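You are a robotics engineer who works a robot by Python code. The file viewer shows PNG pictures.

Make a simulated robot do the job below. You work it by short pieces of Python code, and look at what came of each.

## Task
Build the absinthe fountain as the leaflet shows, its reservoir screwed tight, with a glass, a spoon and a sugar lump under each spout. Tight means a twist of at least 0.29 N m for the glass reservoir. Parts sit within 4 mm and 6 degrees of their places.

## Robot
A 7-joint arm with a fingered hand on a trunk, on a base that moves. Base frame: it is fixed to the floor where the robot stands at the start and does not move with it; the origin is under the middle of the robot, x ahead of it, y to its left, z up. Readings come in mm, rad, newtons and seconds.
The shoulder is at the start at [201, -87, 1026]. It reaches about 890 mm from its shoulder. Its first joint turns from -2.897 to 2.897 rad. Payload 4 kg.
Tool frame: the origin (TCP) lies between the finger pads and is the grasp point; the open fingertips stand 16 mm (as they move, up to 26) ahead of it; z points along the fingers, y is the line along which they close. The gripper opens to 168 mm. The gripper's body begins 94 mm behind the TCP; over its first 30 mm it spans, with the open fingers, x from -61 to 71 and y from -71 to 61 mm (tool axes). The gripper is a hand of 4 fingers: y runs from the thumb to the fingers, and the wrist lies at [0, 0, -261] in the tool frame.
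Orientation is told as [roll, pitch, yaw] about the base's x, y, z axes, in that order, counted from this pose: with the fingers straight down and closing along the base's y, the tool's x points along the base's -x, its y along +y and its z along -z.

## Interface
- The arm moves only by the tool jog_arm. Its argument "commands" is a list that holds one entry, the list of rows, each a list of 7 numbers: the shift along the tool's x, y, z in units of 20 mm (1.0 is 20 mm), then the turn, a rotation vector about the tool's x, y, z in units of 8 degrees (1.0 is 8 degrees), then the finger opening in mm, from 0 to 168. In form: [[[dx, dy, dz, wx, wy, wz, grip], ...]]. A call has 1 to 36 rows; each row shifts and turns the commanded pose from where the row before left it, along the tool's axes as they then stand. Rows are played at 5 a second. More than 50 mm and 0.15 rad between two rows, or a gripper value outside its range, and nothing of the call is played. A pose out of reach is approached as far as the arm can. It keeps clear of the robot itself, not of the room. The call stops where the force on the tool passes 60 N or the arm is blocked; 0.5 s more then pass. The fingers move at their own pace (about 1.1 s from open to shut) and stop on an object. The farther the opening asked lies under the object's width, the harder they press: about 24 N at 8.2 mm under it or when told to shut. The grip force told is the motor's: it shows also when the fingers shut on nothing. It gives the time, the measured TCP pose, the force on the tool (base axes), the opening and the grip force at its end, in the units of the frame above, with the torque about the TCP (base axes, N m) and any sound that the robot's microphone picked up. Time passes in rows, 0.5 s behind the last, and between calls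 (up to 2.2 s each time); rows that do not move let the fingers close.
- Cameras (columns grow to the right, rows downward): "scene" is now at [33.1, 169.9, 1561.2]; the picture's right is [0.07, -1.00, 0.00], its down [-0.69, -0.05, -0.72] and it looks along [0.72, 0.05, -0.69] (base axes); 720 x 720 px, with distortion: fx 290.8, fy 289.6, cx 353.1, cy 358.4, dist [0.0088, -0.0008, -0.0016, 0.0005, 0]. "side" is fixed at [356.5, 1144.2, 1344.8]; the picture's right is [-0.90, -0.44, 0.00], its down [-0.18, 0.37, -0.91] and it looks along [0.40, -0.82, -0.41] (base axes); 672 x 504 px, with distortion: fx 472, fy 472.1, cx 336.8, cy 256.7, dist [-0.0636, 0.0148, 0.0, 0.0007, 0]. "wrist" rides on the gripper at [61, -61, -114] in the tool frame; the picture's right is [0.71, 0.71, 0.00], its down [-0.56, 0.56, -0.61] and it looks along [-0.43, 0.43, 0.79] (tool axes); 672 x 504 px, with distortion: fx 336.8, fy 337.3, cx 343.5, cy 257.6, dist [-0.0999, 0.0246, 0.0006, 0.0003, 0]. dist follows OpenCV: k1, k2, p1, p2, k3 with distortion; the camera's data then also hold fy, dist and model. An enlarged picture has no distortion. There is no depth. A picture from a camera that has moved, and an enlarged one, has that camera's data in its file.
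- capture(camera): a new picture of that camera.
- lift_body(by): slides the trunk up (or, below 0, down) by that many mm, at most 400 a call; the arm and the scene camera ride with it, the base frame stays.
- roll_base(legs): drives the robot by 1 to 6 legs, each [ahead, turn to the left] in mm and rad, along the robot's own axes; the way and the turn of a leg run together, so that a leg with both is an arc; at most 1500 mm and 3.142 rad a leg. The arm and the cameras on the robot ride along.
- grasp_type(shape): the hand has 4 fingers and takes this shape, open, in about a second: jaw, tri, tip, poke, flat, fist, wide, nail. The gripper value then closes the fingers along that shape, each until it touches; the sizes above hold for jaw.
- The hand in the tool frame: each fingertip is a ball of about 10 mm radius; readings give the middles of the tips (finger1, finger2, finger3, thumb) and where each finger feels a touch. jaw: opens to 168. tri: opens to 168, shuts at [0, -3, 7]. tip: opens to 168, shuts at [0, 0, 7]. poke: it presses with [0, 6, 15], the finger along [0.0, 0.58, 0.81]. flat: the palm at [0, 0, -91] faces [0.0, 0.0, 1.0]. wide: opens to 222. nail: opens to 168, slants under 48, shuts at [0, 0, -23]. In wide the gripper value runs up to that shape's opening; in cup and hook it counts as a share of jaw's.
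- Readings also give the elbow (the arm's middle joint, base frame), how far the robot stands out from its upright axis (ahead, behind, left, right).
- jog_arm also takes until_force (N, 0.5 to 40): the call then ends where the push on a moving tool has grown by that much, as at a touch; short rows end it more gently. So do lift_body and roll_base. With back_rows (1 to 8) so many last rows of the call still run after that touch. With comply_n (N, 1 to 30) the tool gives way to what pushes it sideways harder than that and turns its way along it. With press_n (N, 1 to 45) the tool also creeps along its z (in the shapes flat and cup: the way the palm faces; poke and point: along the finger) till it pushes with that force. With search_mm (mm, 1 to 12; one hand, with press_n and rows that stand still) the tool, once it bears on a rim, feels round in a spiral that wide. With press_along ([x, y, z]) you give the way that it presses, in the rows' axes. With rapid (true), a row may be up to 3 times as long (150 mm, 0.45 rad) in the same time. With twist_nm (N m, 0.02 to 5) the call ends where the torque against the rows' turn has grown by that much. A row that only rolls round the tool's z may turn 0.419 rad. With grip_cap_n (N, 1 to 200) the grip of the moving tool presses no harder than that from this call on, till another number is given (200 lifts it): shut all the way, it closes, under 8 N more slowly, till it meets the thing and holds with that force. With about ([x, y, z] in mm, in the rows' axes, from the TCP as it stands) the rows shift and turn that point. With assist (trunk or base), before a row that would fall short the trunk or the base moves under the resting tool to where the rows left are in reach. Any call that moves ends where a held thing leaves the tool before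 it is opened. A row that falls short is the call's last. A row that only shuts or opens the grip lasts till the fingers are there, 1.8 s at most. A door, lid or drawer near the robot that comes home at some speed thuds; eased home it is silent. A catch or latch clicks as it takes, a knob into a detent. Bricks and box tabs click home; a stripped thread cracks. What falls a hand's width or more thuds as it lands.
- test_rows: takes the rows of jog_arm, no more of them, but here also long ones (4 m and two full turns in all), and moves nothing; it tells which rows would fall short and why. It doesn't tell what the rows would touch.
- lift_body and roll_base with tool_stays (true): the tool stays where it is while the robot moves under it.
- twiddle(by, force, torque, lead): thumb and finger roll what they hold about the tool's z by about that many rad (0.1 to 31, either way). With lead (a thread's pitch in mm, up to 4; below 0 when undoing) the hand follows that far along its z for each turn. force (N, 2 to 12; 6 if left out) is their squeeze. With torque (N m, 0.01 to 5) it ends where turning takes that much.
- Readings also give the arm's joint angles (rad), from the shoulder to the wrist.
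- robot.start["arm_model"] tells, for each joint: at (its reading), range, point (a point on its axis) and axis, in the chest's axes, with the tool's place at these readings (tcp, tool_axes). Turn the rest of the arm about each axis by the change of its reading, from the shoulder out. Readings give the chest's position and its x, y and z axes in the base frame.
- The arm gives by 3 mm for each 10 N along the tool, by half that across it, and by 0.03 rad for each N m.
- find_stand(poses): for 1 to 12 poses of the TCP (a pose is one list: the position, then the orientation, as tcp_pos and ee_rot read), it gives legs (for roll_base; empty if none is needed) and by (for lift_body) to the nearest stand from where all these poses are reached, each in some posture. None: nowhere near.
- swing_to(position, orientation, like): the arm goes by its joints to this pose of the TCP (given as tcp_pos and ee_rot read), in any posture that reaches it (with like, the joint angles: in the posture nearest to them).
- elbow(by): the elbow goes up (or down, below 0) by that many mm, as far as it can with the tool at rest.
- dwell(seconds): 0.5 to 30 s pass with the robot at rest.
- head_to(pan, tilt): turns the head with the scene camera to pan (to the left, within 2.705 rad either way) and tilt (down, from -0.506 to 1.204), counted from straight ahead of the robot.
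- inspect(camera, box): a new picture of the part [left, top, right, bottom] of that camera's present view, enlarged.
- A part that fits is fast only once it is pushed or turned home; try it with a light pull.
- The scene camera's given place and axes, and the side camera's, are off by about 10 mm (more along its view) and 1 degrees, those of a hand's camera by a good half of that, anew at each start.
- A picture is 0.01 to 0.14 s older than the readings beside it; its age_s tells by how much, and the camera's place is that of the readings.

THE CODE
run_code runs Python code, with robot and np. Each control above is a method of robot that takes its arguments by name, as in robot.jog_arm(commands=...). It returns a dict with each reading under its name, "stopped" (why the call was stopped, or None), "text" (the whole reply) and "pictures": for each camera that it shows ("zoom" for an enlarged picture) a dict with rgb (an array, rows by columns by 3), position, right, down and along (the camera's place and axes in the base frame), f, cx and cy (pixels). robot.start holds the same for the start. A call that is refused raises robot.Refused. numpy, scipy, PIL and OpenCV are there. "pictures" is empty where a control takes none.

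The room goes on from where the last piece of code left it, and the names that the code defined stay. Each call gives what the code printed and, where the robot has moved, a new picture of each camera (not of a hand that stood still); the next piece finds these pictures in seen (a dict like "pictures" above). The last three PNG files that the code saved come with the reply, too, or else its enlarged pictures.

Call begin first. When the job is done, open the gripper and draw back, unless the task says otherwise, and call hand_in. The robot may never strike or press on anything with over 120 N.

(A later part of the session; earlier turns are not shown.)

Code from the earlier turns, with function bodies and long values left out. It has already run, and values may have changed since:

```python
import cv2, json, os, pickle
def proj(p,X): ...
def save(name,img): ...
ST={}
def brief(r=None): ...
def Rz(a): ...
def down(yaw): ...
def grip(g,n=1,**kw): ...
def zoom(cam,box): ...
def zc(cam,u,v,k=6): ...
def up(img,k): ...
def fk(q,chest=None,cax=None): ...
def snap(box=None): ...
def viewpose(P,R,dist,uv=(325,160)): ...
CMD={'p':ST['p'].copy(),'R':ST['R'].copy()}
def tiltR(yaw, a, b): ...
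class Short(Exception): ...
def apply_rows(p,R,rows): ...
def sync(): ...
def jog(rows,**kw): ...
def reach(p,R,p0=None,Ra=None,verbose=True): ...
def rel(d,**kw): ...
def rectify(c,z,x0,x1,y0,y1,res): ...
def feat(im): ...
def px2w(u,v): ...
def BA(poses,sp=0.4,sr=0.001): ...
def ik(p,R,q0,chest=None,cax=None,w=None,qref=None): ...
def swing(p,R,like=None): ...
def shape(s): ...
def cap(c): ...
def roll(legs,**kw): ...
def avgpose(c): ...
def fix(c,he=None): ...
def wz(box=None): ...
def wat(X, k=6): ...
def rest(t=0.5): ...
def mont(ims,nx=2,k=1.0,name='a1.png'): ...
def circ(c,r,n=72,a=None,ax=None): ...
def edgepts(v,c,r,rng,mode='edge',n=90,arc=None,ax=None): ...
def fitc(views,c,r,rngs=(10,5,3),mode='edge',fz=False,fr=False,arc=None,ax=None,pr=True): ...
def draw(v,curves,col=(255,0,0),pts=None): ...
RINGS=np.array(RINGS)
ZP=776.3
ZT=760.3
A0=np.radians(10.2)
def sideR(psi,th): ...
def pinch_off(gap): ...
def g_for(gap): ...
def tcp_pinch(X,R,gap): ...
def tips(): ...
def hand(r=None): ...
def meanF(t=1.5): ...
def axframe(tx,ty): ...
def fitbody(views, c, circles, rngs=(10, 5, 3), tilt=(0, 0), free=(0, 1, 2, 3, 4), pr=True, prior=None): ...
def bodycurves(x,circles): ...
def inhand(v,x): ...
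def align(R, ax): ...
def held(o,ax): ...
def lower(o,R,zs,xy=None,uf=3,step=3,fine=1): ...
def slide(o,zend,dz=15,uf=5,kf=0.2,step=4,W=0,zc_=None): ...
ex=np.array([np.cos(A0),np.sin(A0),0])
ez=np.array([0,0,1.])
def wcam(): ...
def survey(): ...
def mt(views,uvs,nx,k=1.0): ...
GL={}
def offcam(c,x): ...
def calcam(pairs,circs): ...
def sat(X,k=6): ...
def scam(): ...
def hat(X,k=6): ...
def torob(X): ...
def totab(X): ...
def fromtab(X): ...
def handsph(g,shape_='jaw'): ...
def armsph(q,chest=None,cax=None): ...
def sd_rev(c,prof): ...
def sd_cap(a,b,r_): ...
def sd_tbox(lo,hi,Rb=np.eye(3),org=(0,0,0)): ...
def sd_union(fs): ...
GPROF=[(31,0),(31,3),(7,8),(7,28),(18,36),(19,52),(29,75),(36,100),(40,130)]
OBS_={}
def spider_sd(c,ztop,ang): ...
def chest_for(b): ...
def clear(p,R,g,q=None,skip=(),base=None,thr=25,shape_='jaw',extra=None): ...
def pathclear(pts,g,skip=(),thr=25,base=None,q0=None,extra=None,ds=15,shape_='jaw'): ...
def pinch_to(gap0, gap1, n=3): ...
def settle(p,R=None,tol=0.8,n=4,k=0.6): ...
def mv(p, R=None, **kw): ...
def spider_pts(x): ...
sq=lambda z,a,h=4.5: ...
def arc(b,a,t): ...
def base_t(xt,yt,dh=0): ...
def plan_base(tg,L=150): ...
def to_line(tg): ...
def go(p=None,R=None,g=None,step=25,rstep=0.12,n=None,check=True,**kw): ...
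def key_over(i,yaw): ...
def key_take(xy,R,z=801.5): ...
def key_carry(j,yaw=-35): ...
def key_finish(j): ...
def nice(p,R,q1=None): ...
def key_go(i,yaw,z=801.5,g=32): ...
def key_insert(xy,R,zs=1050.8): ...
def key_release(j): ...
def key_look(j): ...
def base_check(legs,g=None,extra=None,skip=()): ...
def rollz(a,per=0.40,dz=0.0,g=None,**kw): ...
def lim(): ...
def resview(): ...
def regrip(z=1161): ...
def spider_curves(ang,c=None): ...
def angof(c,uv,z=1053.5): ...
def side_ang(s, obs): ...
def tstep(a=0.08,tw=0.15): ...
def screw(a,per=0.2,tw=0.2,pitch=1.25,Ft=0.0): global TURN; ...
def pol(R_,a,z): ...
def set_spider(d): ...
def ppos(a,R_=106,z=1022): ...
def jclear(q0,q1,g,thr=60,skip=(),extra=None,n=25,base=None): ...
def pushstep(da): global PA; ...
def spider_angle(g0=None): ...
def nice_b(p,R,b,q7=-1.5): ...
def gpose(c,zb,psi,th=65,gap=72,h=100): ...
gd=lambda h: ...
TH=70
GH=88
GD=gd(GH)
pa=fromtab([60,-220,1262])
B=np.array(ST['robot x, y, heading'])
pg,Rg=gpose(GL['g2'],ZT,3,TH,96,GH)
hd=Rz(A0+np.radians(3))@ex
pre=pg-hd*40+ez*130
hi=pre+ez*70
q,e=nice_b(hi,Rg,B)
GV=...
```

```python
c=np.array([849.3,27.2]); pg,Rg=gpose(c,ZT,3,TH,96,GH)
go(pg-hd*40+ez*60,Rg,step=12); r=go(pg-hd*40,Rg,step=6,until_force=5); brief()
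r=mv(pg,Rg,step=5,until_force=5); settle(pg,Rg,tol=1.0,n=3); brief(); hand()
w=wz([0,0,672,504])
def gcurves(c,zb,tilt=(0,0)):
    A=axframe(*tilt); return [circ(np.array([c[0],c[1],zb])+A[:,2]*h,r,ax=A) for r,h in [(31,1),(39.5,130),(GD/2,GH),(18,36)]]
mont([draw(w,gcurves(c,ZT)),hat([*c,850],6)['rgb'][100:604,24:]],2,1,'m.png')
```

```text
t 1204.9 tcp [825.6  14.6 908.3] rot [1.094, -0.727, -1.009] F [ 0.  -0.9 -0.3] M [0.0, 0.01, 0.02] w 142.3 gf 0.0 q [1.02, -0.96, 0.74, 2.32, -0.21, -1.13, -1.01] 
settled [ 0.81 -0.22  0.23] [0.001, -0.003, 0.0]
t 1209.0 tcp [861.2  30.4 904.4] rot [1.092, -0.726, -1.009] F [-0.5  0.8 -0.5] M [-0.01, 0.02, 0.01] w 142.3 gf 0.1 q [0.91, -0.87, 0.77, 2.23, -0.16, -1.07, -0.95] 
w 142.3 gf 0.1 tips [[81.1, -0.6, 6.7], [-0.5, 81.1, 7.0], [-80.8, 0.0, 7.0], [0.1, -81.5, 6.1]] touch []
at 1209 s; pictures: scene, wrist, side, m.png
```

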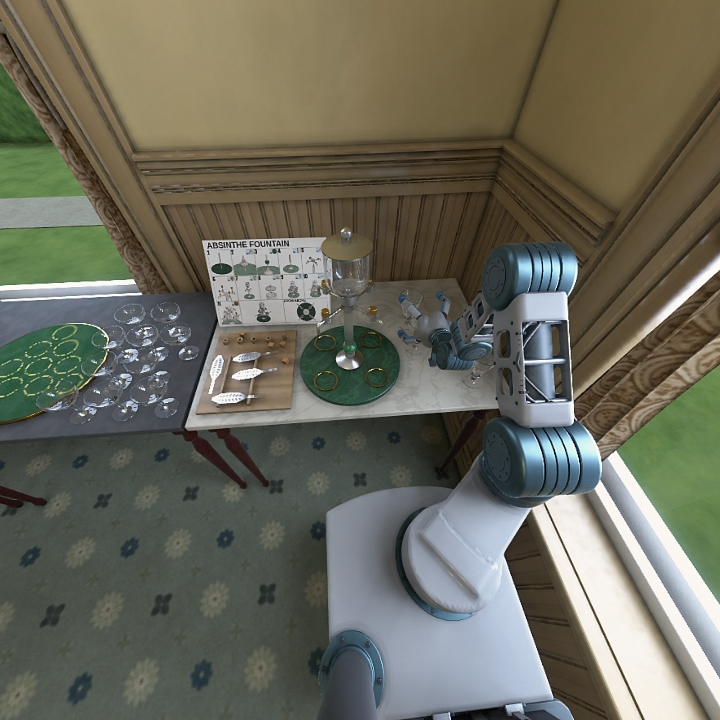

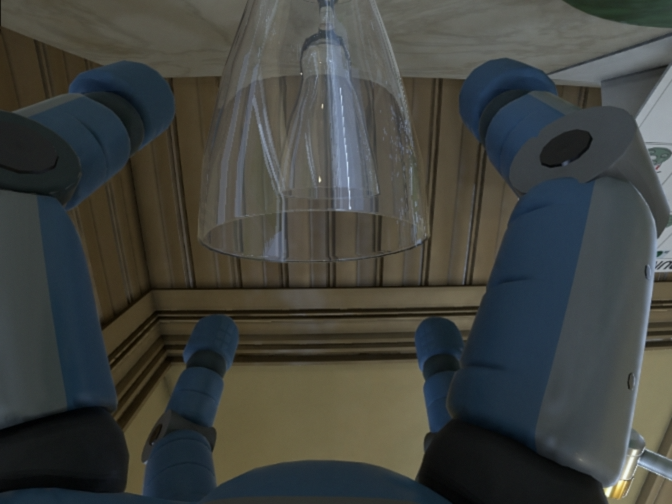

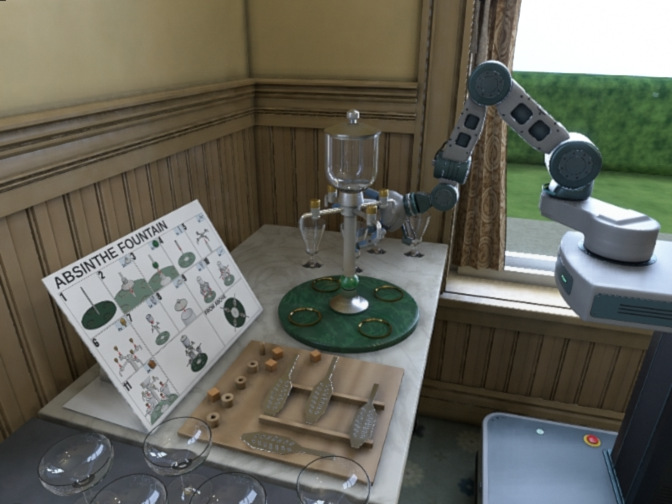

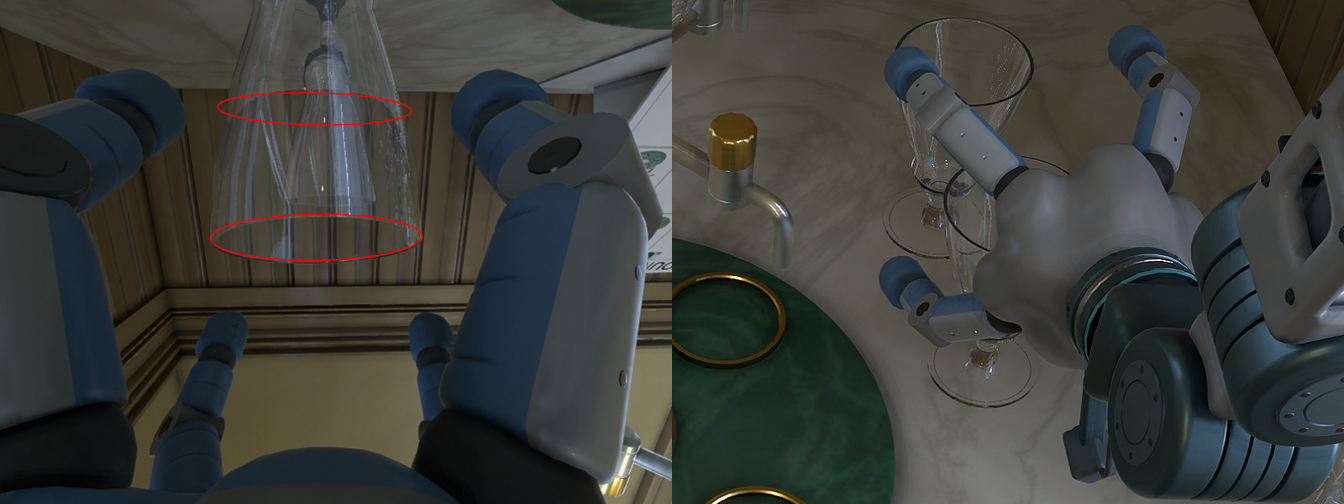

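```python
pinch_to(96,68,4); p68,_=gpose(c,ZT,3,TH,68,GH); settle(p68,Rg,tol=0.9,n=3); hand()
gp=68
for gn in (64,61,58,55):
    pinch_to(gp,gn,2); gp=gn; print(gn,round(g_for(gn),1),ST['force']); hand()
    if ST['grip_force']>3: break
w=wz([0,0,672,504]); mont([draw(w,gcurves(c,ZT)),hat([*c,850],6)['rgb'][100:604,24:]],2,1,'m.png')
```

```text
settled [-0.85  1.09 -0.22] [0.0, -0.002, -0.0]
w 103.1 gf 0.2 tips [[60.2, -0.2, 7.6], [-0.3, 61.2, 6.1], [-61.3, 0.2, 6.7], [-0.3, -60.9, 6.1]] touch []
64 98.3 [-0.4, -0.4, 0.0]
w 97.4 gf 0.1 tips [[58.3, 0.4, 7.3], [0.5, 57.7, 7.0], [-58.9, 0.2, 7.0], [0.6, -58.6, 6.3]] touch []
61 94.1 [0.5, 0.3, -0.4]
w 93.1 gf 0.2 tips [[57.0, -0.2, 7.4], [0.6, 56.0, 8.0], [-56.1, -0.9, 6.6], [-0.2, -56.5, 5.7]] touch []
58 89.8 [-0.7, 0.3, 0.0]
w 89.7 gf 0.1 tips [[55.3, 0.2, 7.4], [0.3, 54.5, 5.9], [-54.0, -0.3, 5.9], [0.4, -55.0, 7.2]] touch []
55 85.6 [-0.4, -0.3, 0.3]
w 85.8 gf 0.0 tips [[53.1, 0.6, 7.7], [-0.1, 52.4, 6.2], [-50.8, 0.0, 7.3], [0.0, -53.4, 7.0]] touch ['touch: [[46.2, -3.8, 6.0], -, -, -]']
at 1217 s; pictures: scene, wrist, side, m.png
```

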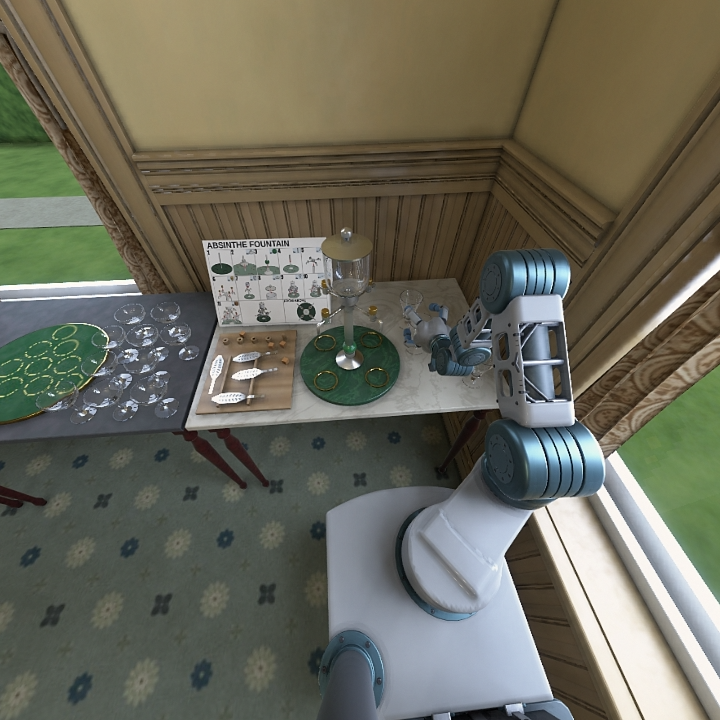

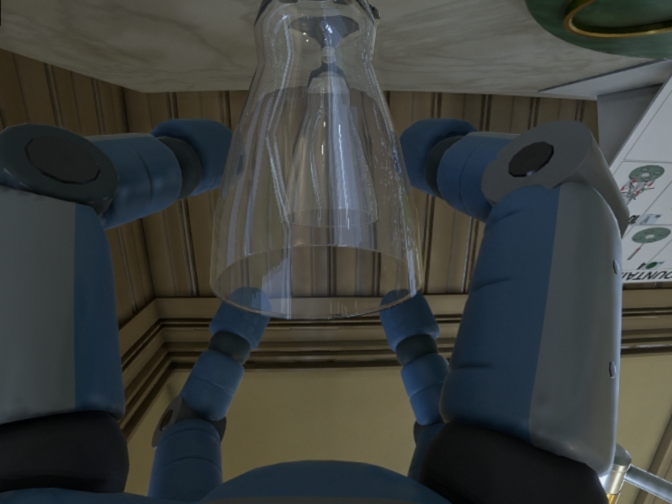

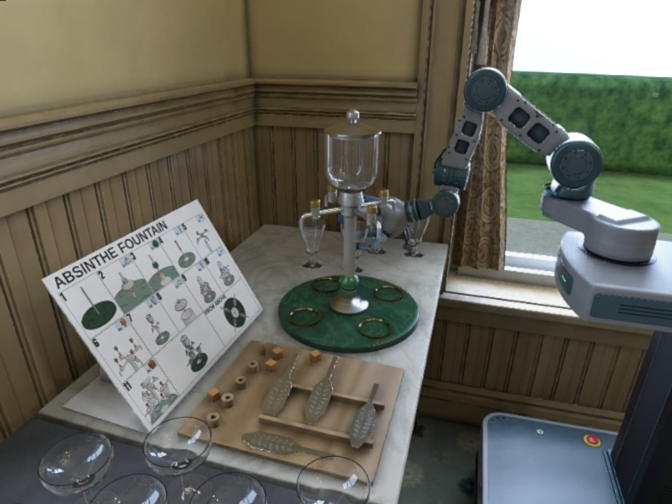

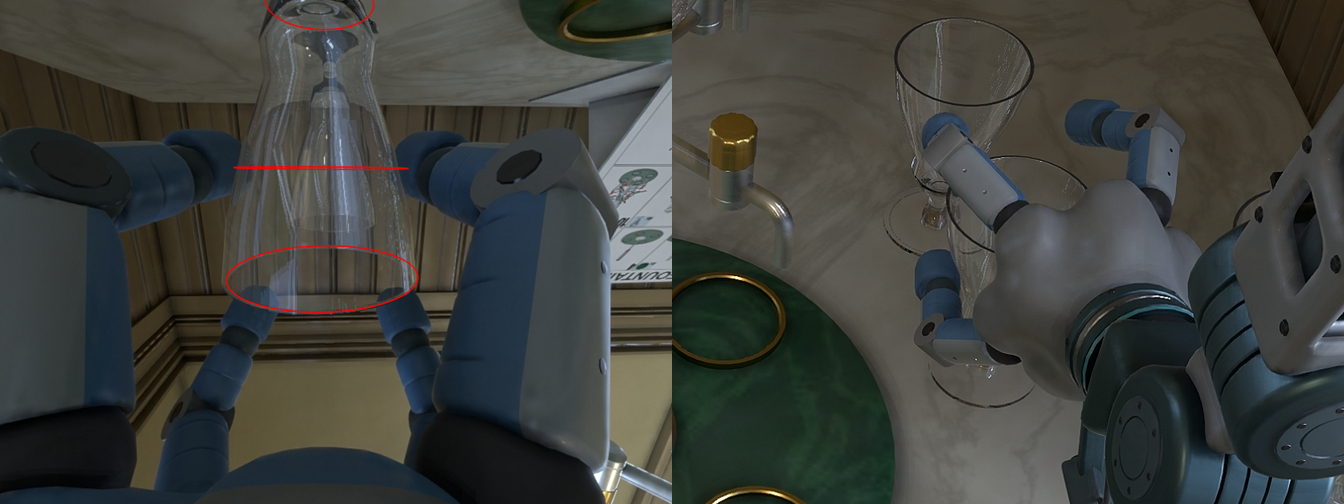

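```python
pinch_to(55,52.5,2); print(ST['force']); hand()
grip(77,2); print(ST['force']); hand()
grip(72,2); print(ST['force']); hand()
rel([0,0,10],step=3,check=False); print(meanF(1)); hand(); brief()
w=wz([0,0,672,504]); mont([w,hat([*c,830],6)['rgb'][100:604,24:],sat([*c,830],6)],3,1,'m.png')
```

```text
[0.1, 1.6, 0.3]
w 81.9 gf 1.1 tips [[51.1, 0.0, 6.8], [-0.1, 47.3, 6.8], [-45.4, -0.1, 5.6], [0.0, -51.1, 6.3]] touch ['touch: [[45.0, -3.6, 5.9], -, -, [4.2, -45.6, 4.3]]']
[0.6, 0.3, 0.1]
w 79.0 gf 3.6 tips [[51.2, -0.8, 6.0], [0.8, 42.7, 6.0], [-43.4, 0.9, 5.9], [0.6, -51.1, 7.1]] touch ['touch: [[44.2, -3.5, 4.4], -, -, [4.1, -45.3, 2.6]]']
[-0.1, 0.2, 0.2]
w 77.7 gf 10.5 tips [[50.0, 0.3, 6.0], [0.3, 38.8, 4.9], [-38.8, -0.1, 5.2], [0.1, -49.7, 5.7]] touch ['touch: [[43.8, -3.4, 5.0], -, -, [4.2, -45.1, 2.6]]']
(array([ 0.5, -0.5, -2.1]), array([0.  , 0.02, 0.02]))
w 71.5 gf 11.4 tips [[48.9, -0.1, 6.7], [0.0, 24.7, 0.1], [-24.4, 0.2, 0.4], [0.6, -48.1, 5.8]] touch ['touch: [[43.4, -2.2, 4.5], -, -, [3.2, -43.4, 3.6]]']
t 1222.3 tcp [855.2  28.  893.9] rot [1.094, -0.726, -1.009] F [ 0.5 -0.5 -2.1] M [0.0, 0.02, 0.02] w 71.5 gf 11.4 q [0.93, -0.89, 0.8, 2.22, -0.17, -1.1, -0.96]
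at 1222 s; pictures: scene, wrist, side
```

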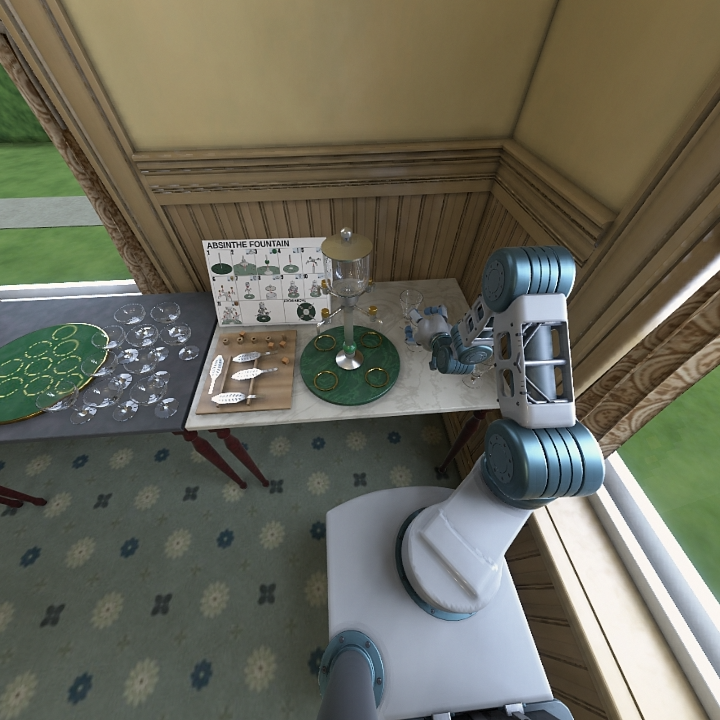

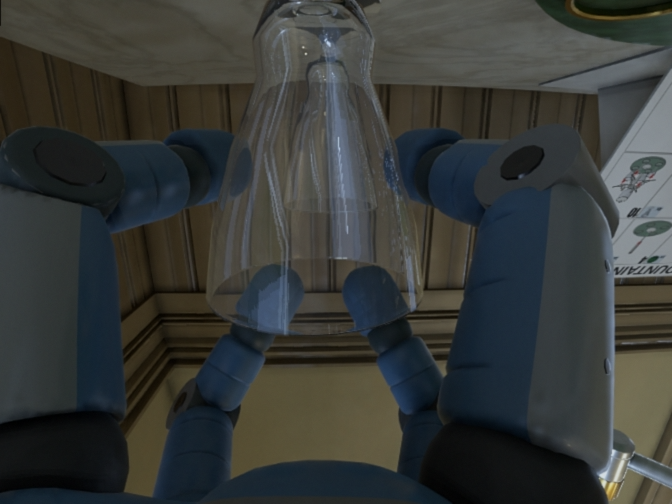

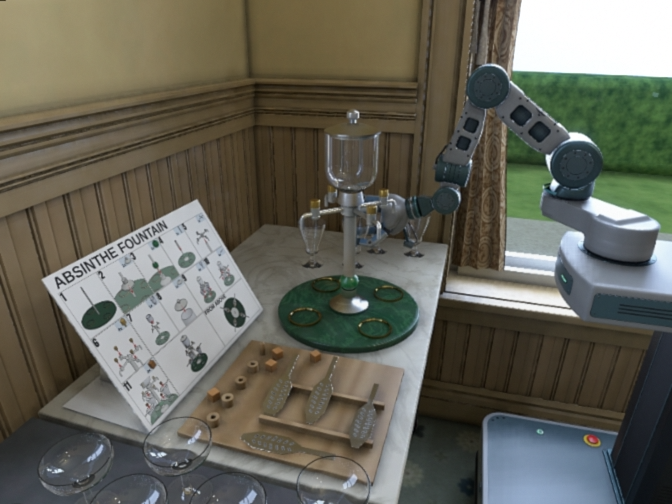

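```python
rel([0,0,22],step=5,check=False); rest(0.5); hand()
GC=[(130,38.8,None,'dark'),(1.5,31,None,'dark')]
def gviews(X):
    return [wz([120,0,540,380]),hat(X,6),sat(X,6)]
def gfit(x0,vs,show=True,rn=(12,6,3),use=(0,1,2)):
    x=fitbody([vs[i] for i in use],x0[:3],GC,rn,tilt=x0[3:])
    if show:
        cv_=bodycurves(x,GC)+[circ(r_[:3],r_[3]) for r_ in RINGS]
        mont([draw(vs[0],cv_),draw(vs[1],cv_)[100:604,24:],draw(vs[2],cv_),vs[2]],2,1,'m.png')
    return x
X=ST['p']+ST['R']@pinch_off(51.0); print(X)
vs=gviews(X-[0,0,25]); xg=gfit(np.r_[X-[0,0,88],0,0],vs)
```

```text
w 72.8 gf 3.9 tips [[49.4, 0.1, 6.7], [-0.2, 36.7, 3.6], [-35.9, 0.4, 5.1], [-0.5, -47.9, 6.9]] touch ['touch: [[43.8, -3.6, 4.3], -, -, [3.0, -43.2, 3.1]]']
[851.68  26.86 882.41]
body [849.54  24.96 796.81] tilt deg [-1.02 -1.5 ] med px 1.21 200
at 1224 s; pictures: scene, wrist, side, m.png
```

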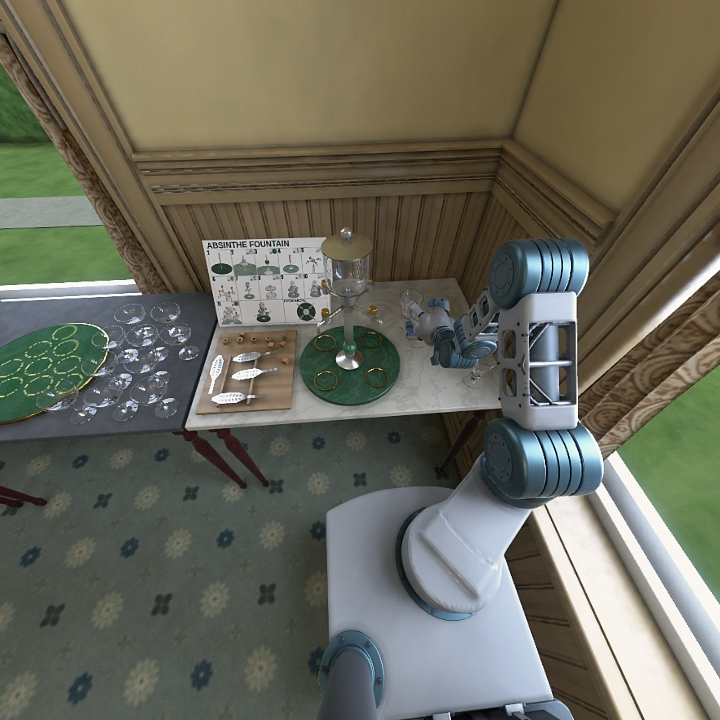

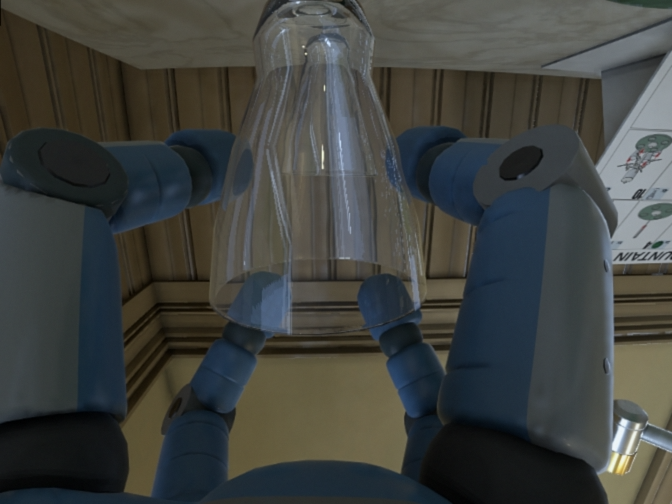

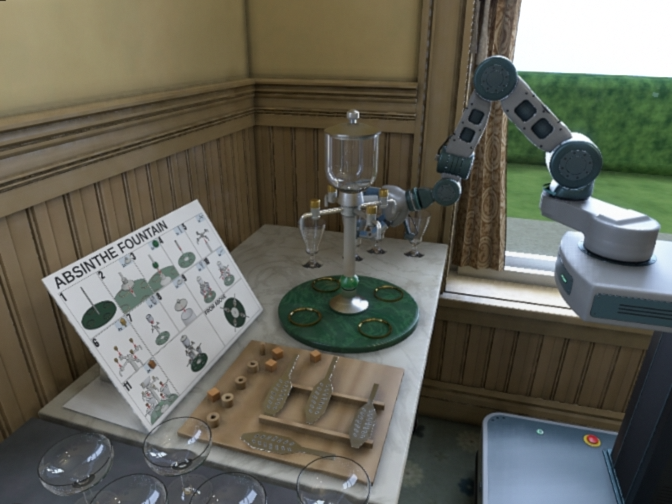

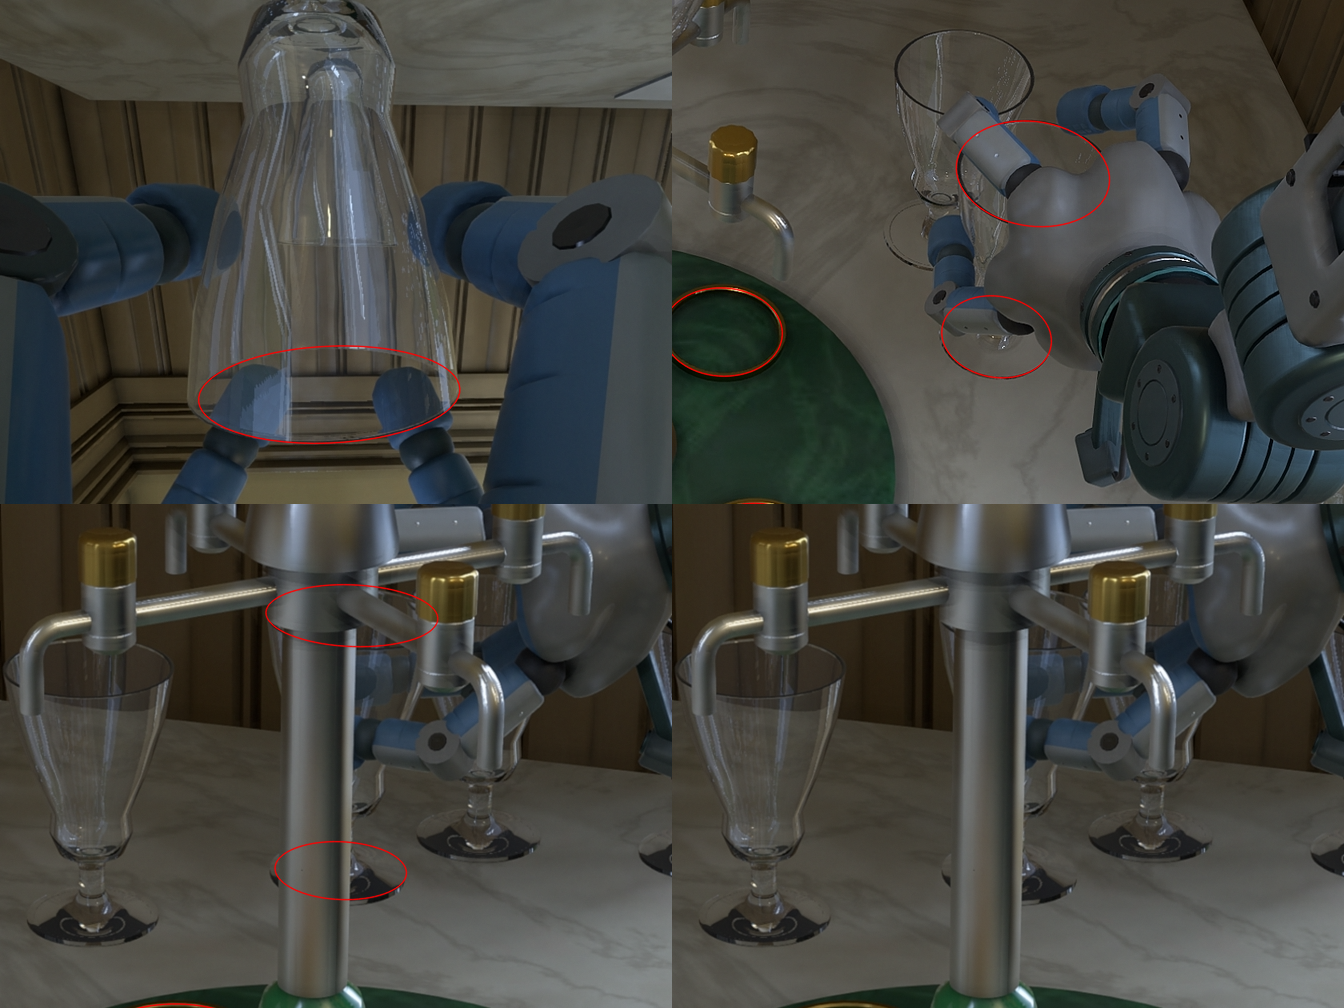

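```python
grip(66,2); hand(); rest(1.0); hand(); rest(2.0); hand(); print(ST['force'])
vs=gviews(X-[0,0,25]); xg=gfit(xg,vs,use=(0,1))
```

```text
w 69.6 gf 10.2 tips [[47.9, -0.4, 6.1], [0.3, 29.0, 2.5], [-29.0, -0.2, 2.4], [-0.4, -47.3, 5.2]] touch ['touch: [[44.3, -3.4, 4.1], -, -, [4.2, -42.7, 3.2]]']
w 69.6 gf 10.8 tips [[47.9, -0.4, 6.1], [-0.2, 28.5, 1.9], [-29.0, -0.2, 2.4], [-0.4, -47.3, 5.2]] touch ['touch: [[43.9, -2.6, 3.1], -, -, [3.9, -42.7, 2.6]]']
w 69.6 gf 10.8 tips [[47.9, -0.4, 6.1], [-0.2, 28.5, 1.9], [-29.0, -0.2, 2.4], [-0.4, -47.3, 5.2]] touch ['touch: [[43.5, -3.4, 3.3], -, -, [3.2, -43.0, 2.5]]']
[-0.3, 0.7, -2.2]
body [850.47  26.77 798.13] tilt deg [ 0.33 -2.87] med px 0.93 121
at 1228 s; pictures: scene, wrist, side, m.png
```

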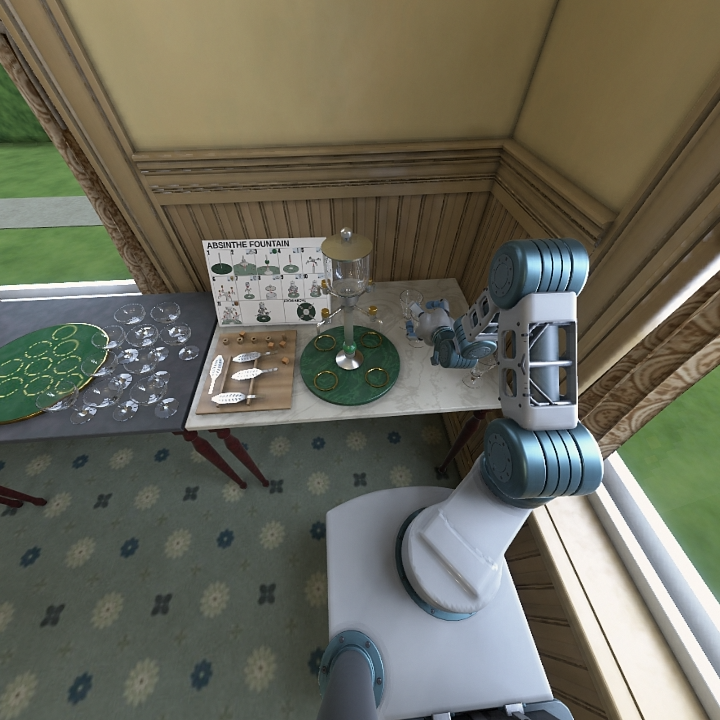

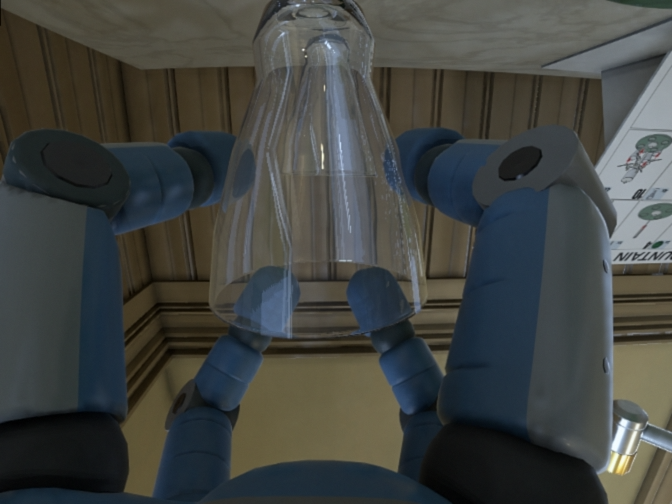

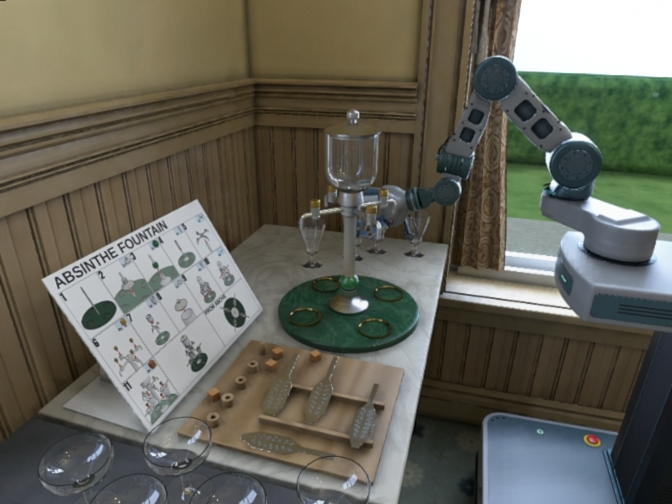

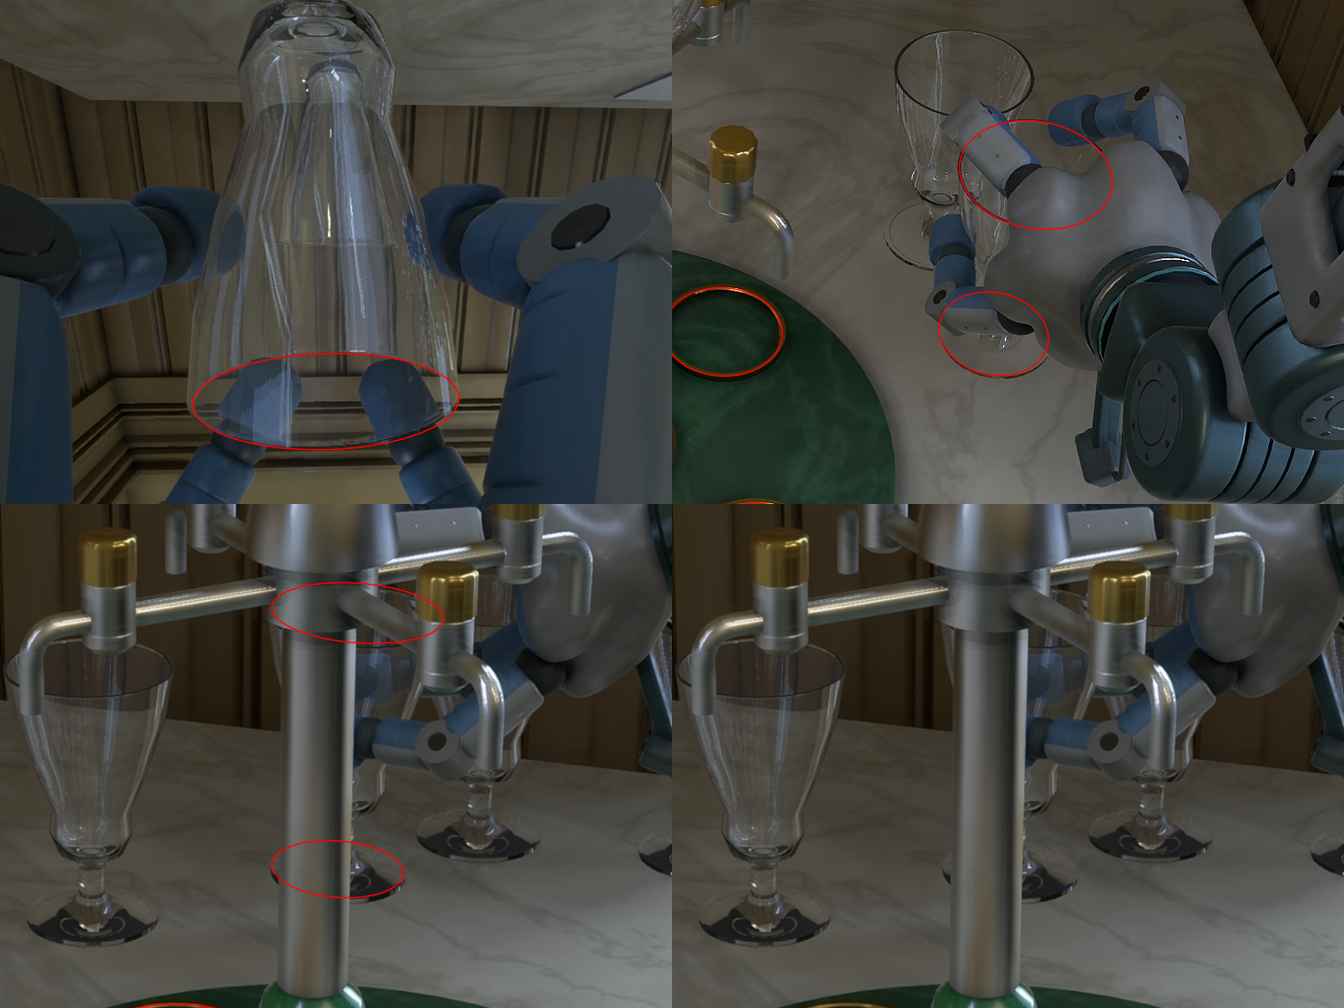

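```python
OBS_.pop('g2',None)
def glass_extra(o,ax):
    u=np.cross(ax,[1,0,0]); u/=np.linalg.norm(u); v_=np.cross(ax,u); S=[]
    for r_,h in [(28,3),(37,127),(27,88),(15,45)]:
        for a in np.arange(16)*np.pi/8: S.append([*(o+ax*h+r_*(np.cos(a)*u+np.sin(a)*v_)),3])
    return np.array(S)
xg=np.r_[849.8,25.8,796.5,np.radians(-0.3),np.radians(-1.8)]
og=ST['R'].T@(xg[:3]-ST['p']); ag=ST['R'].T@axframe(*xg[3:])[:,2]; print(og,ag)
EXG=glass_extra(og,ag)
def gtcp(c,z,psi):
    R=align(sideR(A0+np.radians(psi),np.radians(TH)),ag); return np.array([c[0],c[1],z])-R@og,R
way=[(ST['p'],ST['R']),gtcp(fromtab([68,-170,0]),797,40),gtcp(RINGS[1],795,72)]
hs=lambda g:[g,40,40,g]
q=pathclear(way,hs(78),thr=60,extra=EXG)
```

```text
[ 81.9  -82.7   34.28] [-0.65  0.67 -0.37]
clear [(14.7, 'plate', 'held'), (31.5, 'g1', 't3'), (32.3, 'spider', 'k1'), (34.7, 'table', 'held'), (38.9, 'g3', 'k3'), (40.2, 'rod', 'held'), (57.2, 'kk0', 'k1')] ikerr 0.0 qend [ 0.78 -0.47  1.36  0.89 -1.32  0.29 -1.48]
at 1228 s; pictures: none, as the robot has not moved
```

```python
for p,R in way[1:]:
    r=go(p,R,step=10,rstep=0.07); brief(); hand()
    if r['stopped']: break
p,R=gtcp(RINGS[1],790,72); settle(p,R,tol=1.0,n=4); brief()
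X,t=held(og,ag); print(X,np.degrees(t))
def footviews(X):
    return [wz([120,0,540,380]),hat(X+[0,0,45],6),sat(X+[0,0,55],6)]
vs=footviews(X); xg=gfit(np.r_[X,t],vs)
```

```text
t 1230.9 tcp [867.  100.5 922.5] rot [1.067, -0.705, -0.348] F [ 0.7 -0.3 -2.2] M [0.0, 0.02, 0.02] w 69.8 gf 10.6 q [1.22, -0.95, 1.0, 1.58, -0.91, -0.26, -1.58] 
w 69.8 gf 10.6 tips [[48.5, 0.1, 6.4], [-0.3, 29.8, 3.0], [-29.8, -0.3, 2.9], [0.1, -46.9, 7.0]] touch ['touch: [[43.0, -4.0, 3.7], -, -, [3.8, -43.3, 2.7]]']
t 1233.4 tcp [857.7 192.8 919.8] rot [1.064, -0.701, 0.214] F [-0.2 -0.2 -1.2] M [0.04, -0.01, 0.02] w 69.6 gf 10.9 q [0.8, -0.5, 1.35, 0.88, -1.32, 0.29, -1.46] 
w 69.6 gf 10.9 tips [[48.5, 0.1, 6.4], [0.5, 28.3, 1.3], [-28.7, 0.2, 3.4], [0.2, -46.8, 5.5]] touch ['touch: [[43.6, -4.2, 2.5], -, -, [4.0, -43.1, 2.2]]']
settled [-0.33  0.86 -0.28] [-0.001, 0.002, 0.003]
t 1237.8 tcp [858.5 191.8 911.1] rot [1.066, -0.708, 0.21] F [-0.3 -0.1 -2.2] M [0.01, 0.0, 0.01] w 69.6 gf 9.9 q [0.78, -0.48, 1.38, 0.86, -1.32, 0.29, -1.48] 
[856.32 181.12 790.26] [ 0.08 -0.12]
body [855.05 180.82 791.1 ] tilt deg [0.37 1.16] med px 1.27 266
at 1238 s; pictures: scene, wrist, side, m.png
```

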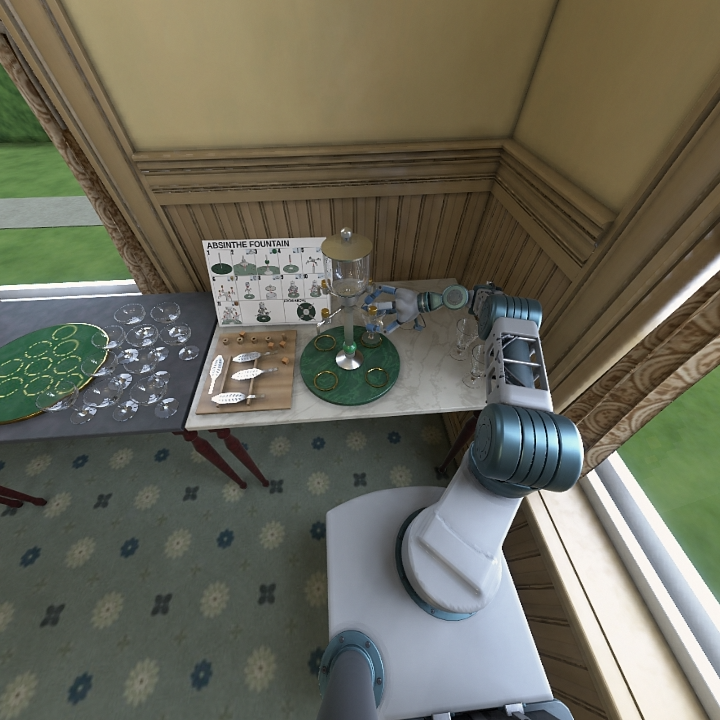

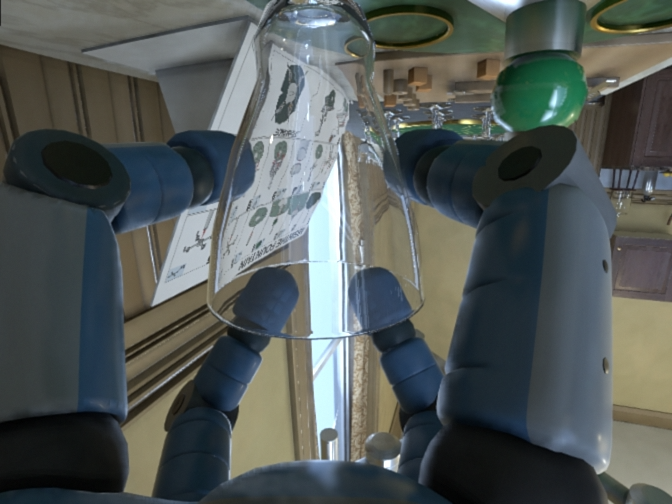

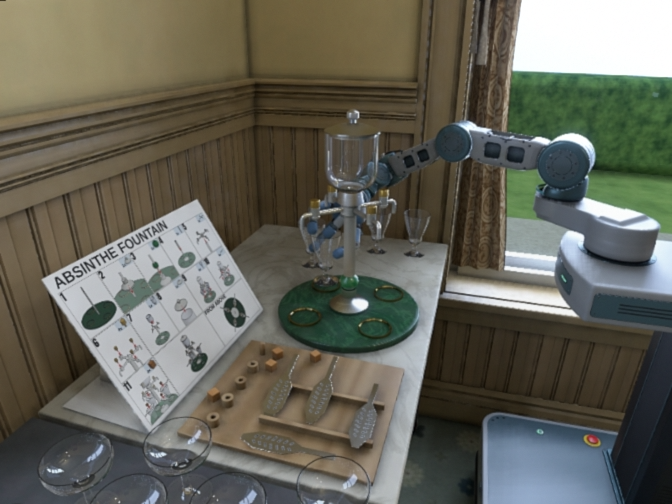

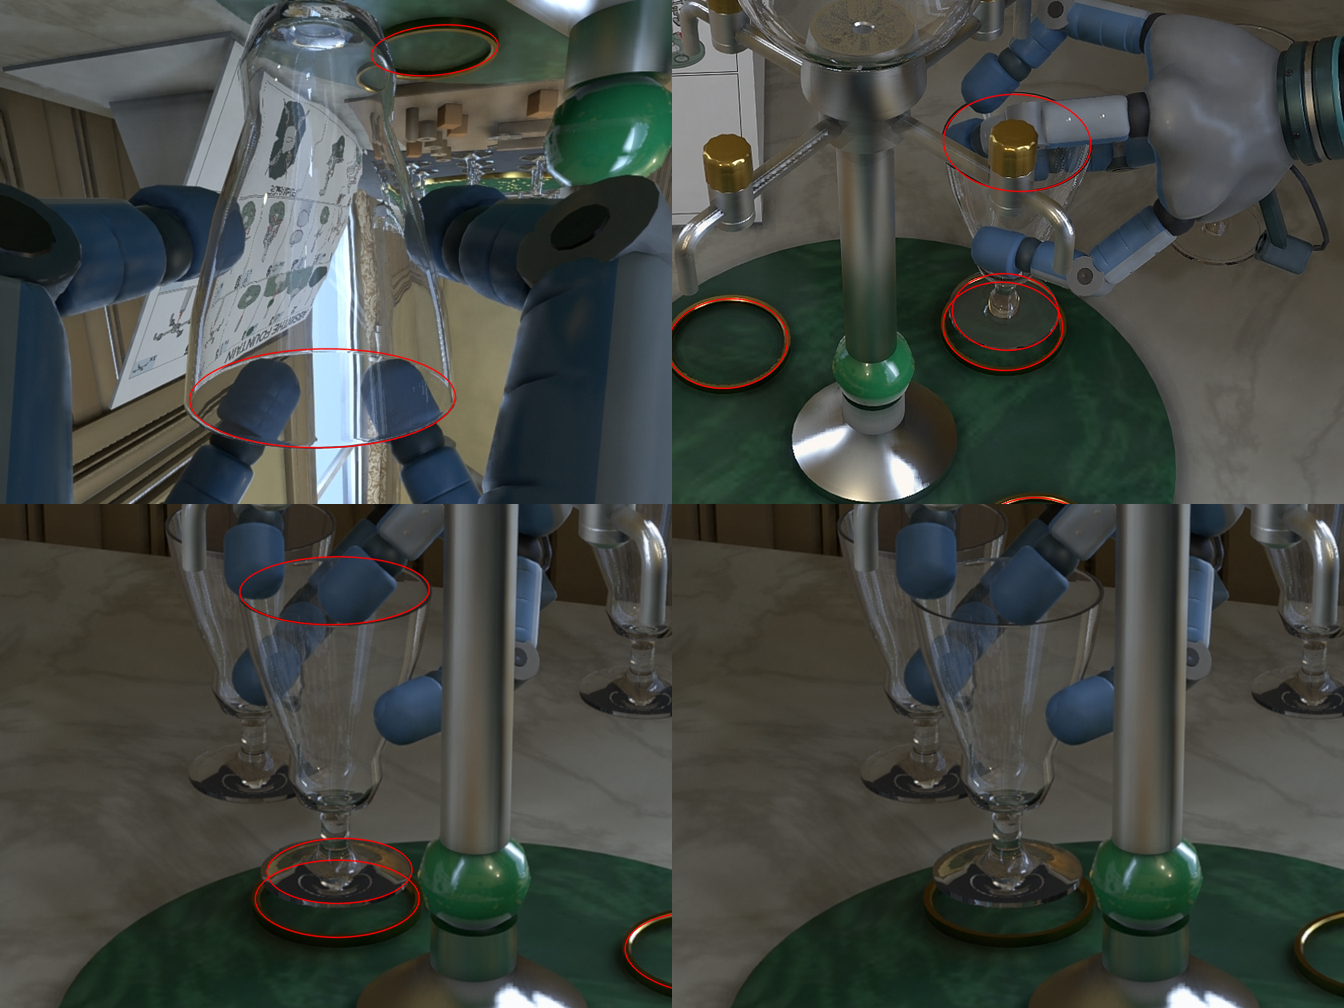

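```python
og=ST['R'].T@(xg[:3]+[0.2,0,-0.5]-ST['p']); Rg2=CMD['R'].copy()
def setdown(o,xy,zs,zfin,W=-2.0):
    for z in zs:
        X=ST['p']+ST['R']@o; e=np.array(xy)-X[:2]
        r=rel([*(0.6*e),z-X[2]],step=1.5,check=False,until_force=4)
        F,M=meanF(0.6); X=ST['p']+ST['R']@o; print('z',z,'part',X,'dxy',X[:2]-xy,'F',F,'gf',ST['grip_force'])
        if r['stopped'] or F[2]>W+1.8: break
    return X,F
X,F=setdown(og,RINGS[1][:2],[785,781.5,778.5,776.8,775.5],776.3)
vs=footviews(X); xg=gfit(np.r_[X,xg[3:]],vs)
```

```text
z 785 part [855.55 183.12 785.5 ] dxy [-0.21  1.32] F [ 0.5 -0.4 -1.1] gf 10.0
z 781.5 part [856.45 183.02 780.8 ] dxy [0.69 1.22] F [ 0.4  0.  -0.9] gf 10.0
z 778.5 part [855.57 182.08 779.56] dxy [-0.19  0.29] F [-0.2 -0.4  2.5] gf 10.3
body [856.01 182.56 780.18] tilt deg [1.79 0.18] med px 1.24 255
at 1243 s; pictures: scene, wrist, side, m.png
```

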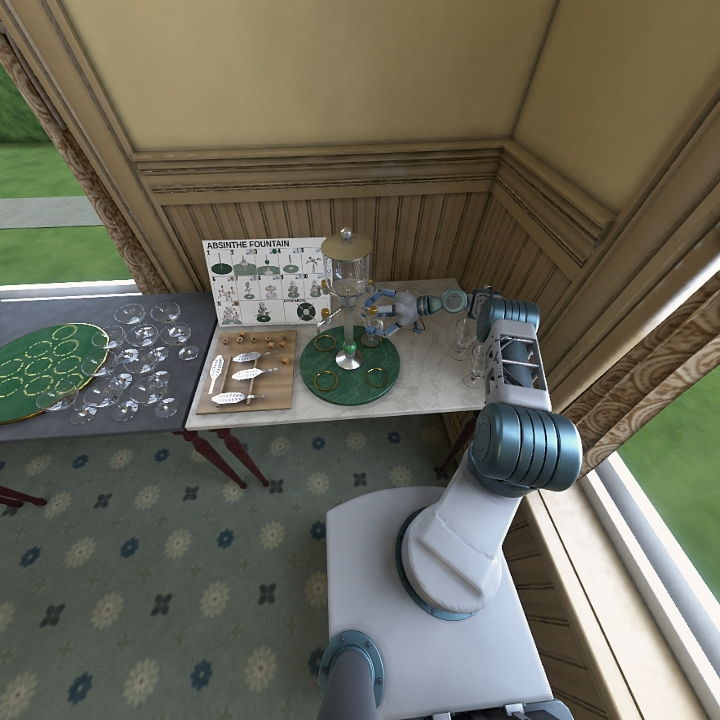

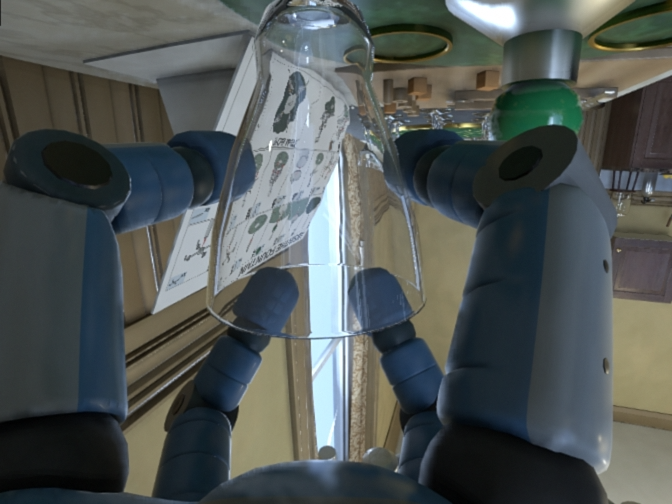

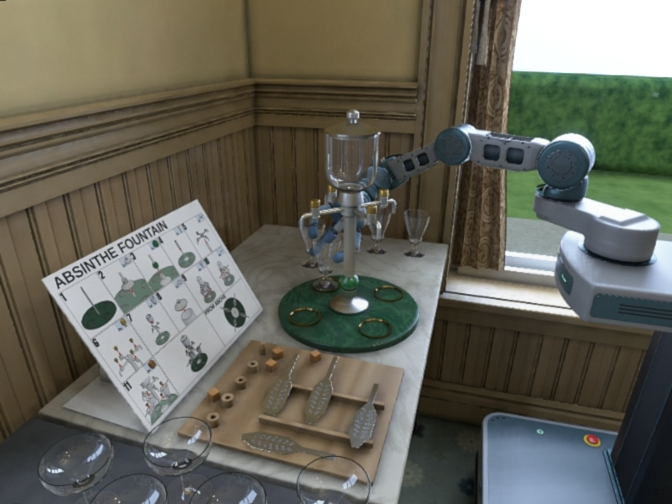

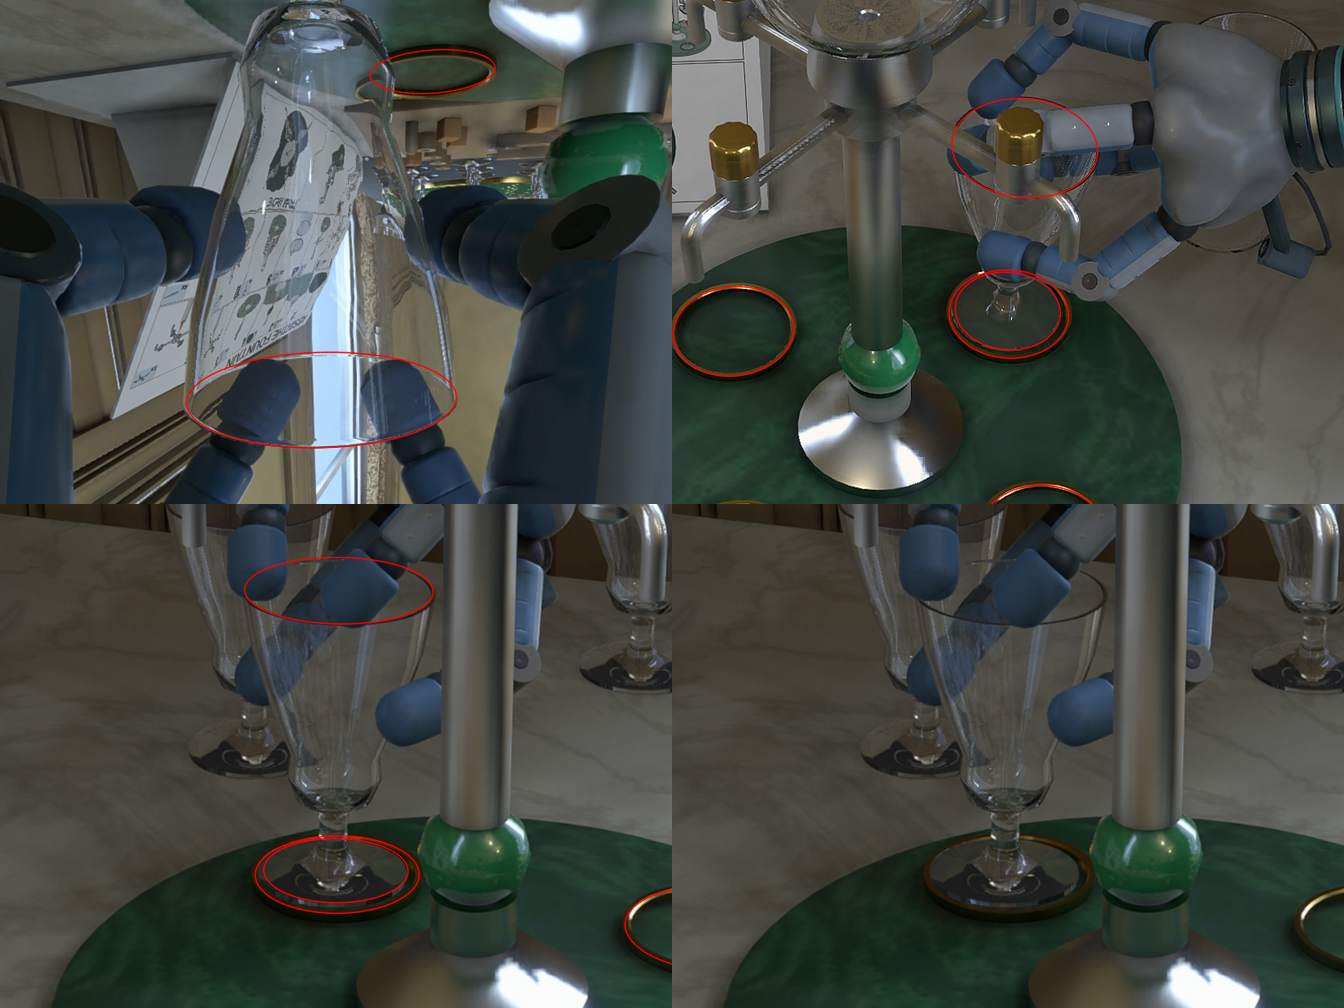

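```python
def crop(v,X,w=110,h=70,k=4,gain=1.0):
    u=proj(v,X); a=np.asarray(v['rgb']).astype(np.float32)
    c_=cv2.getRectSubPix(a,(2*w,2*h),(float(u[0]),float(u[1]))); return np.clip(cv2.resize(c_,None,fx=k,fy=k,interpolation=cv2.INTER_CUBIC)*gain,0,255).astype(np.uint8)
Xr=np.r_[RINGS[1][:2],782]
s=sat(Xr,6); h=hat(Xr,6)
save('m.png',np.hstack([crop(s,Xr,gain=2.0),crop(h,Xr,gain=2.0)]))
print(meanF(1.5))
```

```text
(array([0.6, 0.4, 2.8]), array([ 0.03, -0.11, -0.02]))
at 1244 s; pictures: scene, wrist, side, m.png
```

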